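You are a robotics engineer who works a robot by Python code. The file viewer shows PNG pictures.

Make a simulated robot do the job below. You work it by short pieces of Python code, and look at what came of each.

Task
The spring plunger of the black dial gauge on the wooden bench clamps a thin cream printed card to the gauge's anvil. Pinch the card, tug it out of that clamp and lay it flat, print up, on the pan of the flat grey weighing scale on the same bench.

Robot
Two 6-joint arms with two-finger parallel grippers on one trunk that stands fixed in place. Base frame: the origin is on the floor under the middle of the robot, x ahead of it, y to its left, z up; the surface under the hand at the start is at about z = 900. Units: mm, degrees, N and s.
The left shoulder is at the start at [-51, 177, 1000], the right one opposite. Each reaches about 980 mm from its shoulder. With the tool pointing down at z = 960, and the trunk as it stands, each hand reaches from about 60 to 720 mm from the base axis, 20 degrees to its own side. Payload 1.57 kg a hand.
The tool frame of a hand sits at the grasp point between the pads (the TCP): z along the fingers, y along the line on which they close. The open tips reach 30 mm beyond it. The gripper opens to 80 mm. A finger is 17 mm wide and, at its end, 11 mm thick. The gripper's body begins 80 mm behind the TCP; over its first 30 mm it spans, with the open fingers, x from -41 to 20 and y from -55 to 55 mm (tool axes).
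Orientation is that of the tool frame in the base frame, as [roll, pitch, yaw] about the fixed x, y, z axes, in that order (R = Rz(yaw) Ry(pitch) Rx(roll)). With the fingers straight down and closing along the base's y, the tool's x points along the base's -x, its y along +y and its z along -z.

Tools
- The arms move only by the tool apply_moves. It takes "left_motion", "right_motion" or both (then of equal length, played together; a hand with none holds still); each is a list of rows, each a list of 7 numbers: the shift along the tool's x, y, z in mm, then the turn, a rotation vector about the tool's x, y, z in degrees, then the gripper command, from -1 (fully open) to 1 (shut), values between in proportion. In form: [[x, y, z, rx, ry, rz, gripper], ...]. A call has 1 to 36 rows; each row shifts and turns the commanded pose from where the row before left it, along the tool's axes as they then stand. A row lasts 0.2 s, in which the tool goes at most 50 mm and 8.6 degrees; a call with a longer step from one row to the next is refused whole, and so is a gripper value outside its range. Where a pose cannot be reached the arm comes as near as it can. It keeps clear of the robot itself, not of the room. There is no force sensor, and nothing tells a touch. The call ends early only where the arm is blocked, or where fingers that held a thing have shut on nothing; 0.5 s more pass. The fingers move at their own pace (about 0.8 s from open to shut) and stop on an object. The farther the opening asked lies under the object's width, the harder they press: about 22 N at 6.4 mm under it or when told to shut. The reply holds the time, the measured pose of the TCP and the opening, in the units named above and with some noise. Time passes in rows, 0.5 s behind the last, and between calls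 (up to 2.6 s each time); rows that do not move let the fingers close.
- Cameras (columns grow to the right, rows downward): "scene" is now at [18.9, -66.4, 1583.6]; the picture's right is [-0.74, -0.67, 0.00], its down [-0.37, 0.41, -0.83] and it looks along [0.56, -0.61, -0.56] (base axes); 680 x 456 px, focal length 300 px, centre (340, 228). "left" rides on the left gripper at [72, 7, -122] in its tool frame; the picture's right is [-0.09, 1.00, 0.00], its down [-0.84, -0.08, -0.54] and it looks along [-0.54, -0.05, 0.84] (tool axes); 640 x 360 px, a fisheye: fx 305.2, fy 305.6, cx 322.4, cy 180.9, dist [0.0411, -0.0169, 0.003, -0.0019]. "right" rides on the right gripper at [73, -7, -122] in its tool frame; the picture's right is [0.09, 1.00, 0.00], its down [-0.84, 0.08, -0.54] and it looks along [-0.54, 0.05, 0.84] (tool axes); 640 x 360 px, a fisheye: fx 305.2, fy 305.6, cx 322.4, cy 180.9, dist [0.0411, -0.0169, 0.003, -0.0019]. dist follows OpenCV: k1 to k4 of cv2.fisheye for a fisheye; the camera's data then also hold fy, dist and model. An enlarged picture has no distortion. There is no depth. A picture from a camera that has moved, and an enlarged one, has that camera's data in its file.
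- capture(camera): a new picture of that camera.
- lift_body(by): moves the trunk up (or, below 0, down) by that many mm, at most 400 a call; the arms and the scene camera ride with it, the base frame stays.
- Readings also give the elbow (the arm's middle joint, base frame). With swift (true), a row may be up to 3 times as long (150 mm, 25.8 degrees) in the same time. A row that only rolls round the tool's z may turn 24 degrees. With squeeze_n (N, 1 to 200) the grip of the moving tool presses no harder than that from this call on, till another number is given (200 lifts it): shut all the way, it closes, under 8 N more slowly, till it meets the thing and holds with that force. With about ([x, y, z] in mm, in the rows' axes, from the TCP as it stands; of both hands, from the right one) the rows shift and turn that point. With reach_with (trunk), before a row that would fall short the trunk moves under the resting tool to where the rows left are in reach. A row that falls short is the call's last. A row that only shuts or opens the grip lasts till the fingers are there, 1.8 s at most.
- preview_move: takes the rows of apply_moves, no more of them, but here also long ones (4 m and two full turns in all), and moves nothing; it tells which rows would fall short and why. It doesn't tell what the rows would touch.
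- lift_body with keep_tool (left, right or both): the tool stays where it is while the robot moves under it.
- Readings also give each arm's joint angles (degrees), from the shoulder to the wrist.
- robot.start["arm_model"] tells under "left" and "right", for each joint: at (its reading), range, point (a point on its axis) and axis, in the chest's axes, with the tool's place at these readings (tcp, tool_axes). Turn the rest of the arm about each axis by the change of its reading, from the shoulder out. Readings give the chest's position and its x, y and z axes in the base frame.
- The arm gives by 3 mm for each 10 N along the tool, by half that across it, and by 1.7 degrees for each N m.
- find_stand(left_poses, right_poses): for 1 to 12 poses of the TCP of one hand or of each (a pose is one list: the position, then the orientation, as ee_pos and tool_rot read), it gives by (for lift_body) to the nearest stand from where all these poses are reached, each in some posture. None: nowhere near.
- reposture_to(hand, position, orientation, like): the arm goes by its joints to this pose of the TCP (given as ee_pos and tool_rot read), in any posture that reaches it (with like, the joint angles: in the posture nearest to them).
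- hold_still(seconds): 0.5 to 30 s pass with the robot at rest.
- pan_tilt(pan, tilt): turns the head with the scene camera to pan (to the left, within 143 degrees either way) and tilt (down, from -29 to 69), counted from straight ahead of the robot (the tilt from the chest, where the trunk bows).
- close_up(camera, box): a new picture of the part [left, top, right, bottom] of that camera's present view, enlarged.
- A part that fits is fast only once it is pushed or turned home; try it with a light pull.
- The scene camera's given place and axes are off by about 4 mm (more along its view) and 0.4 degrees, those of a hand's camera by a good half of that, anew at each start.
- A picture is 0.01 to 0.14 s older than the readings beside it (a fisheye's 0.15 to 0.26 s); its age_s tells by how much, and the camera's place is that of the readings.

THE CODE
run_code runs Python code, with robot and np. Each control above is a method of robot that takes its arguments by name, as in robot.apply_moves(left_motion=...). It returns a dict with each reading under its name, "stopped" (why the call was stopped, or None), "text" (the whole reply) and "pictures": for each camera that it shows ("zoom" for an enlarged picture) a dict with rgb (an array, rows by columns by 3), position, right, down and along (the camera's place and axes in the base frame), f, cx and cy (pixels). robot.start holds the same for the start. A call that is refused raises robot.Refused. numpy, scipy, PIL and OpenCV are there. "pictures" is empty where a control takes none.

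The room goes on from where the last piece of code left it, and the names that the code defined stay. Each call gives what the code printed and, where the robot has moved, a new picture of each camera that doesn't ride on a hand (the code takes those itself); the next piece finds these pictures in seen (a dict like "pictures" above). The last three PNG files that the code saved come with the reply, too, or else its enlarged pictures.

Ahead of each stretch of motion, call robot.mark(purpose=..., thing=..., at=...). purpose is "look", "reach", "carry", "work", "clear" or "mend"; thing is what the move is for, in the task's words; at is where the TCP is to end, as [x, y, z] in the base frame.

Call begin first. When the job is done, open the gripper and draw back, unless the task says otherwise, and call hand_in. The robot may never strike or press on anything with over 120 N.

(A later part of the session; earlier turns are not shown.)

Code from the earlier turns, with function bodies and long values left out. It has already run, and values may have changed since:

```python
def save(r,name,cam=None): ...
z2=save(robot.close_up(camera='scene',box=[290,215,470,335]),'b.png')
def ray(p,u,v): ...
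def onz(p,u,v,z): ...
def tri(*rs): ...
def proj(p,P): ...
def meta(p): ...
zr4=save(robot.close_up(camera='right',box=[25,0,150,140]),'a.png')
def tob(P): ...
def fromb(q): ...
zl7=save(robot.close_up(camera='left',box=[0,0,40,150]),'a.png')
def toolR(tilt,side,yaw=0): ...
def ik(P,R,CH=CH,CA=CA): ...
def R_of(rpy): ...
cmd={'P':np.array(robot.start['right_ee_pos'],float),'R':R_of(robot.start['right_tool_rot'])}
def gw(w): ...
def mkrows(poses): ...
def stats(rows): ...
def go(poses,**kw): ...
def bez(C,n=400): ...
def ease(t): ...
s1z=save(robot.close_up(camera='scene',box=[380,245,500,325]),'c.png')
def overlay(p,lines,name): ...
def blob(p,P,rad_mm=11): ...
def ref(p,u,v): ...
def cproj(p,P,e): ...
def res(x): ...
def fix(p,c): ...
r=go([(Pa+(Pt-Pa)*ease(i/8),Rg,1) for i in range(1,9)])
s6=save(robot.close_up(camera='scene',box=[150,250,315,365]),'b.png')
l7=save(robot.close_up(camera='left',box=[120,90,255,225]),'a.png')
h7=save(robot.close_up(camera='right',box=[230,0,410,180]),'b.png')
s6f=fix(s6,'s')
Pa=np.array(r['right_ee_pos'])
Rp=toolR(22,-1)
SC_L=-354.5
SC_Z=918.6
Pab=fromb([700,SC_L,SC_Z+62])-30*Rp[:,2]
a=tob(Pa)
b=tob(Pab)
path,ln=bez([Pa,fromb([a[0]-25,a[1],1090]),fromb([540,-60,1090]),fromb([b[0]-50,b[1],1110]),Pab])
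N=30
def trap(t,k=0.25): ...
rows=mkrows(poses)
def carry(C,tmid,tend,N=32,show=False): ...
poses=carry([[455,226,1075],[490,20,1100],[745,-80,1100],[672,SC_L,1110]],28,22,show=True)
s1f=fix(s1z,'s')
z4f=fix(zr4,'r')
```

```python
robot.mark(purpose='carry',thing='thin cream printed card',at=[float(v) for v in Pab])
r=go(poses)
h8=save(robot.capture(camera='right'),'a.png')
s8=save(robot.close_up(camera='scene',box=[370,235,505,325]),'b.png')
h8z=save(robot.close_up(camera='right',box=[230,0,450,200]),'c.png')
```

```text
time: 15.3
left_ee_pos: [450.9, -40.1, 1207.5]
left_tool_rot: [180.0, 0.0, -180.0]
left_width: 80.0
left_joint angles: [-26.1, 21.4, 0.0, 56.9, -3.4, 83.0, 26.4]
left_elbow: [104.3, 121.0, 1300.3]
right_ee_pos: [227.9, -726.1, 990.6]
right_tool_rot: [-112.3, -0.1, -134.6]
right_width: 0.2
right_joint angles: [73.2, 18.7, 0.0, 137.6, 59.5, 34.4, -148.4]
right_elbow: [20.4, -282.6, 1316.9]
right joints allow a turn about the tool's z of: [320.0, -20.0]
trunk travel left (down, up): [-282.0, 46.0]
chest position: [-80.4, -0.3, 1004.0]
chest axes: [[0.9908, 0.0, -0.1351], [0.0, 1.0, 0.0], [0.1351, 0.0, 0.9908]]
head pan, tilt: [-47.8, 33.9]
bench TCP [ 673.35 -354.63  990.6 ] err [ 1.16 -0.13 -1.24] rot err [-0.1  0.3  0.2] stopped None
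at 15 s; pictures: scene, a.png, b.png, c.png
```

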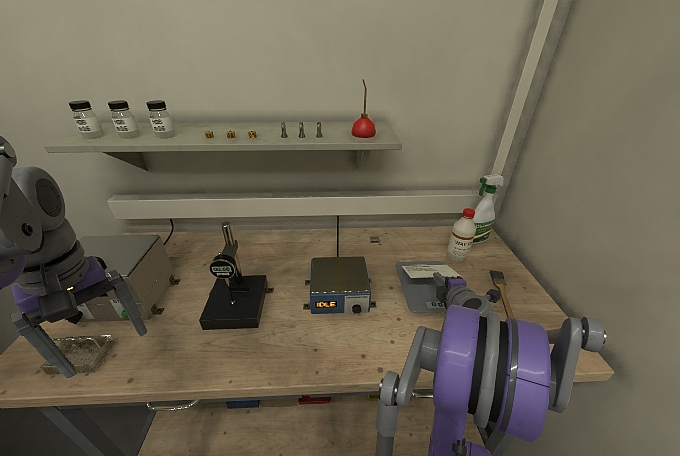

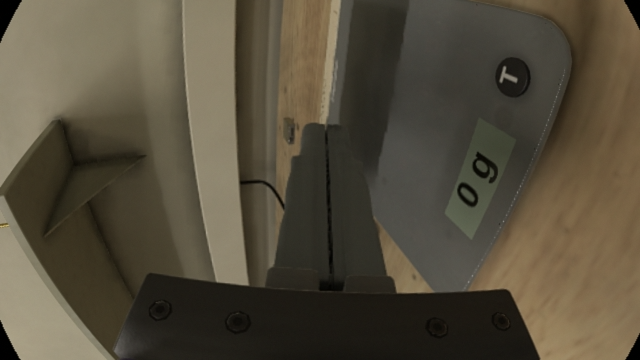

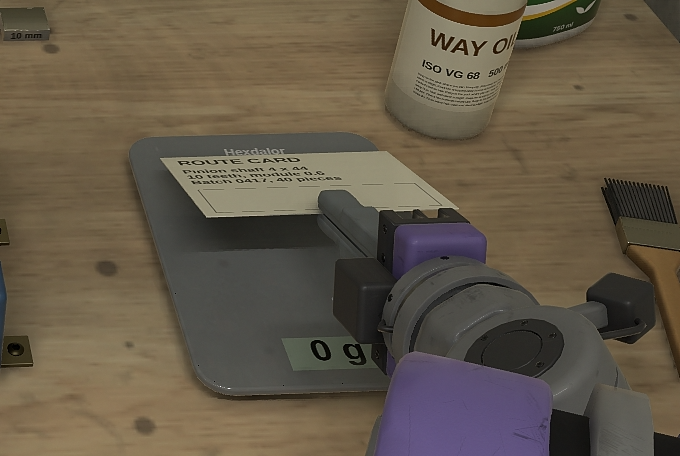

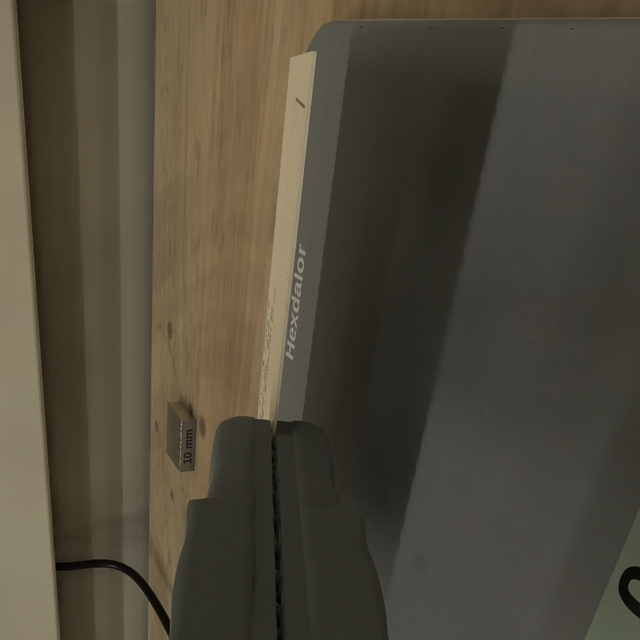

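```python
Pm=np.array(r['right_ee_pos']);Rm=R_of(r['right_tool_rot'])
def onplane(p,u,v,P,n):
    o,d=ray(p,u,v);return o+d*((P-o)@n)/(d@n)
s8f=fix(s8,'s')
for q in [(161,158),(387,151),(207,217),(459,208)]:
    P=onplane(s8f,*q,Pm,Rm[:,1]);print(tob(P),Rm.T@(P-Pm))
h8f=fix(h8,'r')
for n,a,b,c_ in [('d1',(517,139),(390,356),(380,179)),('d2',(471,240),(272,360),(495,282)),('d3',(445,211),(260,324),(476,315)),('d4',(480,118),(375,320),(362,214)),('T',(513,77),(431,334),(317,149))]:
    P,e=tri(ray(h8f,*a),ray(s1f,*b),ray(z4f,*c_));print(n,tob(P),e)
```

```text
[ 792.58 -281.73  941.47] [-72.57   0.   129.14]
[ 792.89 -430.6   941.81] [ 76.3   -0.   128.92]
[ 694.52 -281.13  981.68] [-73.44  -0.    23.17]
[ 695.81 -430.36  981.63] [75.79 -0.   24.  ]
d1 [ 631.42 -382.96  921.46] [1.2, 0.1, 1.2]
d2 [ 631.69 -323.01  921.03] [0.7, 0.3, 0.6]
d3 [ 656.71 -323.77  919.8 ] [1.1, 0.4, 1.0]
d4 [ 654.2  -382.91  922.4 ] [1.6, 0.4, 1.3]
T [ 642.29 -407.47  923.63] [1.5, 0.6, 1.1]
at 15 s; pictures: none, as the robot has not moved
```

```python
cmd['P']=Pm.copy()
T0=tob(Pm+30*Rm[:,2]);T1=np.array([698,-353.6,943.0])
poses=[]
for i in range(1,8):
    u=ease(i/7);R=toolR(22-5*ease(i/5),-1)
    poses.append((fromb(T0+(T1-T0)*u)-30*R[:,2],R,1))
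rows=mkrows(poses);stats(rows);pv=robot.preview_move(right_motion=rows)['text'];print(pv,ik(*poses[-1][:2])[0])
if pv.startswith('every'):
    robot.mark(purpose='carry',thing='thin cream printed card',at=[float(v) for v in poses[-1][0]])
    r=go(poses)
    s9=save(robot.close_up(camera='scene',box=[370,235,505,325]),'a.png')
    h9z=save(robot.close_up(camera='right',box=[230,0,450,200]),'b.png')
    h9=save(robot.capture(camera='right'),'c.png')
```

```text
7 rows; steps [2. 6. 8. 8. 7. 5. 2.] turns [0.5 1.2 1.5 1.2 0.5 0.  0. ]
every row is in reach [  72.71   26.9     0.    149.47   67.55   31.24 -154.97]
time: 16.9
left_ee_pos: [450.8, -40.0, 1207.5]
left_tool_rot: [180.0, 0.0, -180.0]
left_width: 80.0
left_joint angles: [-26.1, 21.4, 0.0, 56.9, -3.4, 83.0, 26.4]
left_elbow: [104.3, 121.0, 1300.3]
right_ee_pos: [224.1, -721.8, 951.4]
right_tool_rot: [-106.6, 0.0, -134.6]
right_width: 0.2
right_joint angles: [72.8, 27.2, 0.0, 149.8, 68.2, 31.3, -155.6]
right_elbow: [35.9, -325.1, 1297.2]
right joints allow a turn about the tool's z of: [320.0, -10.0]
trunk travel left (down, up): [-282.0, 46.0]
chest position: [-80.5, -0.2, 1004.0]
chest axes: [[0.9908, 0.0, -0.135], [0.0, 1.0, -0.0001], [0.135, 0.0001, 0.9908]]
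head pan, tilt: [-47.8, 33.9]
bench TCP [ 667.62 -354.26  951.4 ] err [-1.69 -0.66 -0.37] rot err [ 0.  -0.4  0.2] stopped None
at 17 s; pictures: scene, a.png, b.png, c.png
```

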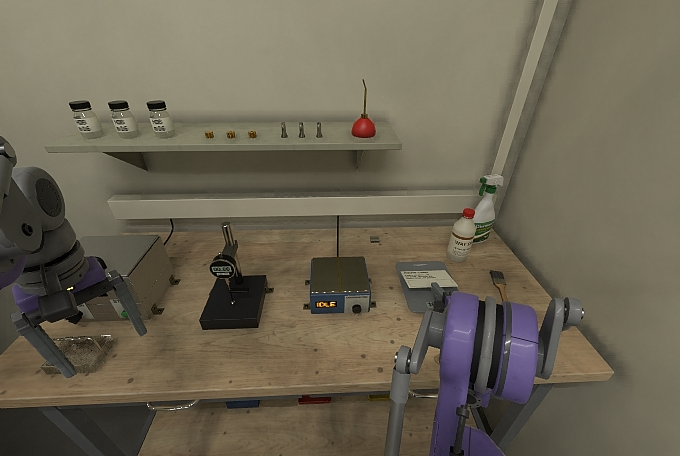

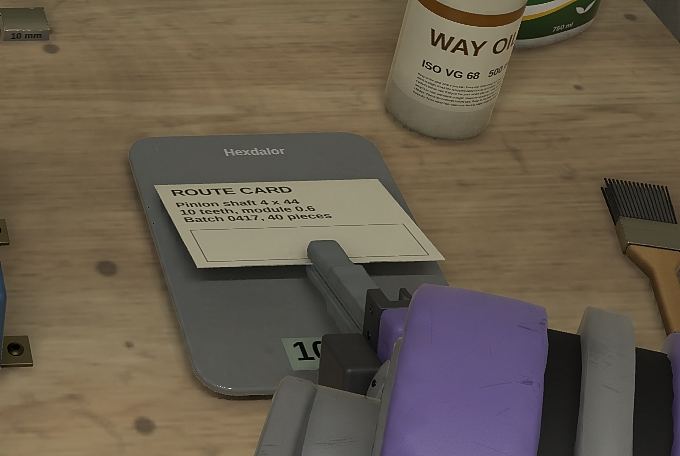

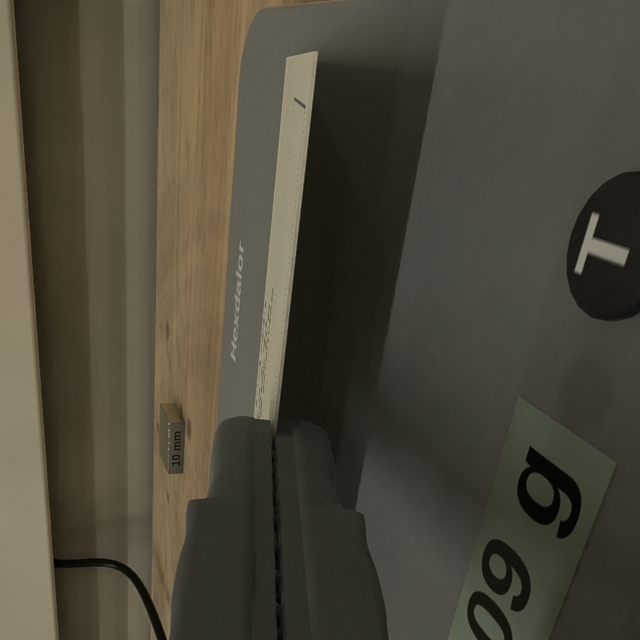

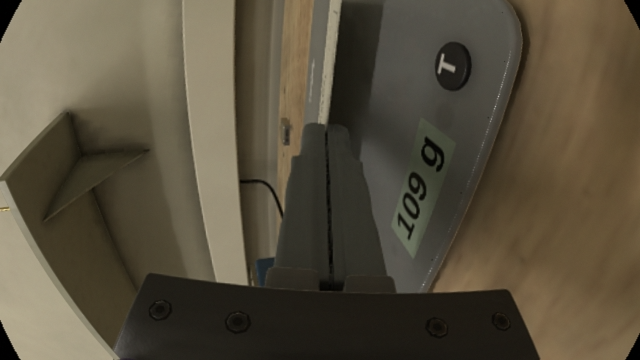

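```python
Pm=np.array(r['right_ee_pos']);cmd['P']=Pm.copy()
W=16;qt=np.array([0,W/2,30.])
Q0=tob(Pm+cmd['R']@qt);print(Q0)
poses=[(Pm.copy(),cmd['R'],gw(W))]
for i in range(1,9):
    R=toolR(17+23*ease(i/6),-1)
    Q=Q0+np.array([-22*ease((i-2)/6),0,-2*ease(i/6)])
    poses.append((fromb(Q)-R@qt,R,gw(W)))
rows=mkrows(poses);stats(rows);pv=robot.preview_move(right_motion=rows)['text'];print(pv)
if pv.startswith('every'):
    robot.mark(purpose='clear',thing='thin cream printed card',at=[float(v) for v in poses[-1][0]])
    r=go(poses)
    s10=save(robot.close_up(camera='scene',box=[370,235,505,325]),'a.png')
    h10z=save(robot.close_up(camera='right',box=[200,0,450,220]),'b.png')
    h10=save(robot.capture(camera='right'),'c.png')
```

```text
[ 693.97 -354.26  934.98]
9 rows; steps [0. 1. 2. 2. 2. 4. 5. 4. 2.] turns [0.  1.7 4.3 5.5 5.5 4.3 1.7 0.  0. ]
every row is in reach
time: 19.2
left_ee_pos: [450.9, -40.0, 1207.5]
left_tool_rot: [180.0, 0.0, -180.0]
left_width: 80.0
left_joint angles: [-26.1, 21.4, 0.0, 56.9, -3.4, 83.0, 26.4]
left_elbow: [104.3, 121.0, 1300.3]
right_ee_pos: [215.7, -711.3, 957.5]
right_tool_rot: [-129.9, 0.1, -134.7]
right_width: 15.8
right_joint angles: [72.4, 17.0, 0.0, 131.6, 37.8, 45.3, -131.1]
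right_elbow: [22.5, -271.0, 1320.2]
right joints allow a turn about the tool's z of: [300.0, -40.0]
trunk travel left (down, up): [-282.0, 46.0]
chest position: [-80.4, -0.2, 1004.0]
chest axes: [[0.9908, 0.0, -0.1351], [0.0, 1.0, -0.0001], [0.1351, 0.0001, 0.9908]]
head pan, tilt: [-47.8, 33.9]
bench TCP [ 654.26 -352.73  957.5 ] err [ 0.13  1.53 -0.89] rot err [ 0.1 -0.1  0.1] stopped None
at 19 s; pictures: scene, a.png, b.png, c.png
```

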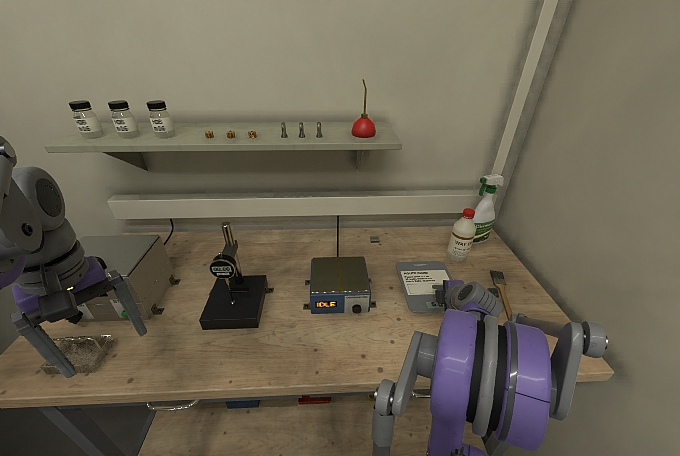

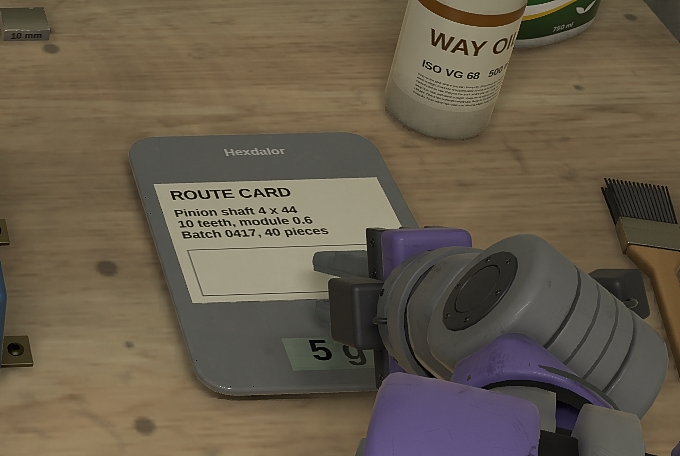

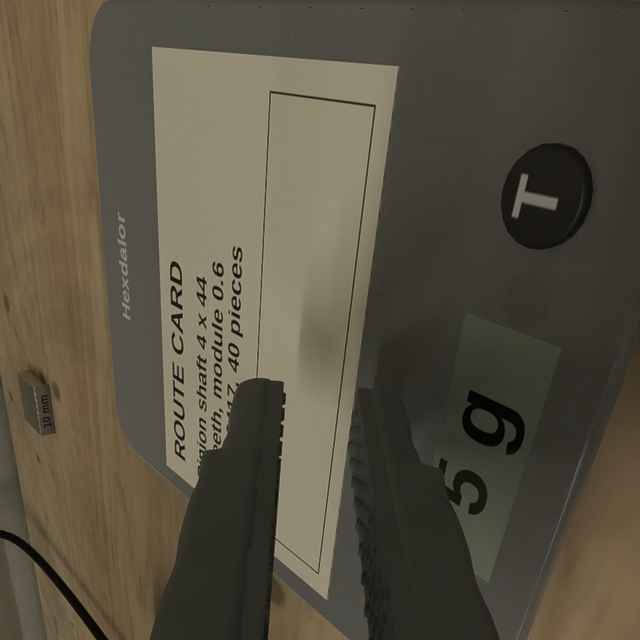

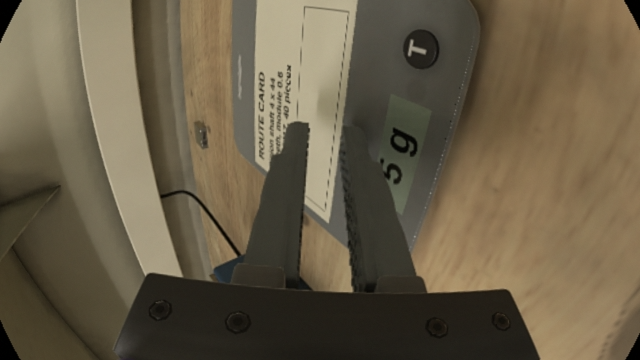

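```python
Pm=np.array(r['right_ee_pos']);cmd['P']=Pm.copy()
Pe=fromb([600,-375,1085])
poses=[(Pm+(Pe-Pm)*ease(i/8),toolR(40+8*ease(i/8),-1),gw(16+64*ease((i-3)/5))) for i in range(1,9)]
rows=mkrows(poses);stats(rows);pv=robot.preview_move(right_motion=rows)['text'];print(pv)
if pv.startswith('every'):
    robot.mark(purpose='clear',thing='thin cream printed card',at=[float(v) for v in Pe])
    r=go(poses)
    s11=save(robot.close_up(camera='scene',box=[180,215,520,340]),'a.png')
    h11=save(robot.capture(camera='right'),'b.png')
    s12=save(robot.close_up(camera='scene',box=[370,235,505,325]),'c.png')
print([tob(onz(fix(s10,'s'),*q,919.5)) for q in [(153,184),(376,178),(192,302)]])
```

```text
8 rows; steps [ 6. 16. 22. 26. 26. 22. 16.  6.] turns [0.3 0.9 1.3 1.5 1.5 1.3 0.9 0.3]
every row is in reach
time: 21.3
left_ee_pos: [450.9, -40.1, 1207.5]
left_tool_rot: [180.0, 0.0, -180.0]
left_width: 80.0
left_joint angles: [-26.1, 21.4, 0.0, 56.9, -3.4, 83.0, 26.4]
left_elbow: [104.3, 121.0, 1300.3]
right_ee_pos: [161.7, -690.1, 1086.7]
right_tool_rot: [-138.0, 0.0, -134.7]
right_width: 79.7
right_joint angles: [79.9, 1.7, 0.0, 104.8, 35.5, 55.7, -134.4]
right_elbow: [-4.8, -186.9, 1340.0]
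right joints allow a turn about the tool's z of: [300.0, -30.0]
trunk travel left (down, up): [-282.0, 46.0]
chest position: [-80.4, -0.3, 1004.0]
chest axes: [[0.9908, 0.0, -0.1351], [0.0, 1.0, 0.0], [0.1351, 0.0, 0.9908]]
head pan, tilt: [-47.8, 33.9]
bench TCP [ 601.01 -375.74 1086.7 ] err [ 1.01 -0.74  1.7 ] rot err [ 0.  -0.   0.1] stopped None
[array([ 792.23, -279.09,  919.5 ]), array([ 791.85, -427.54,  919.5 ]), array([ 687.81, -279.27,  919.5 ])]
at 21 s; pictures: scene, a.png, b.png, c.png
```

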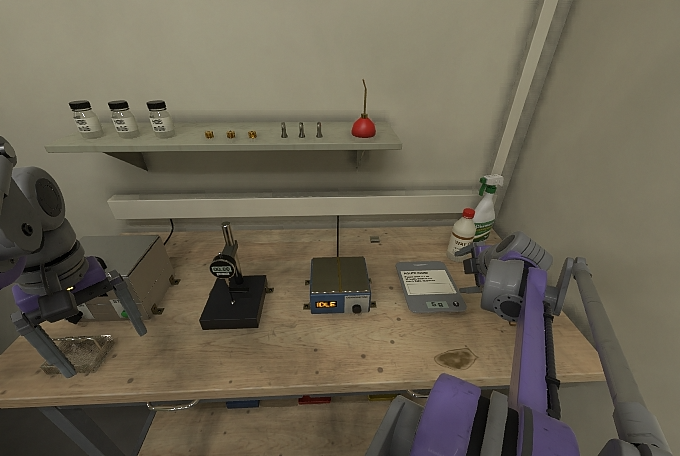

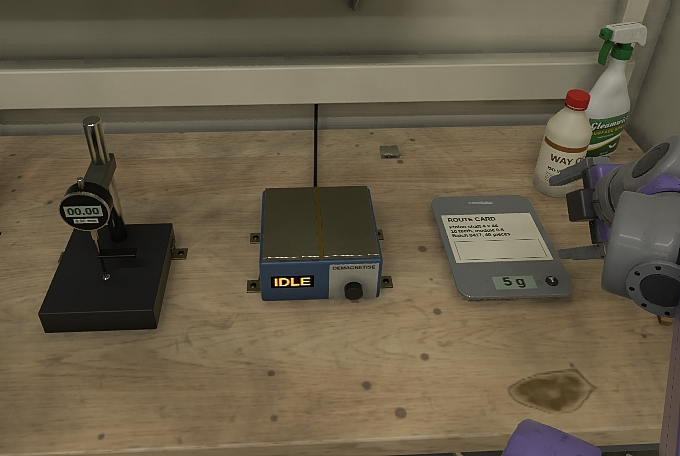

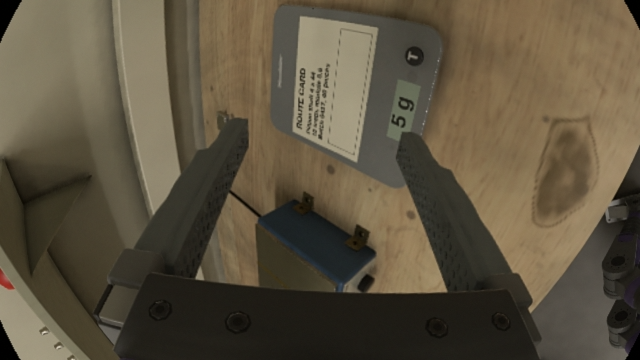

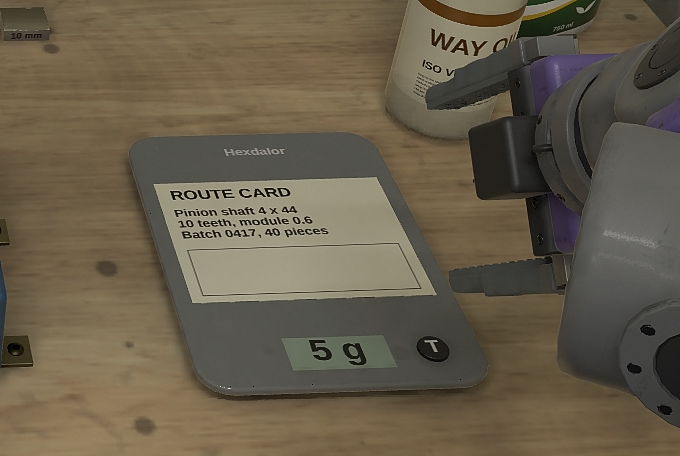

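Request:
hand_in()

```text
Handed in.
```

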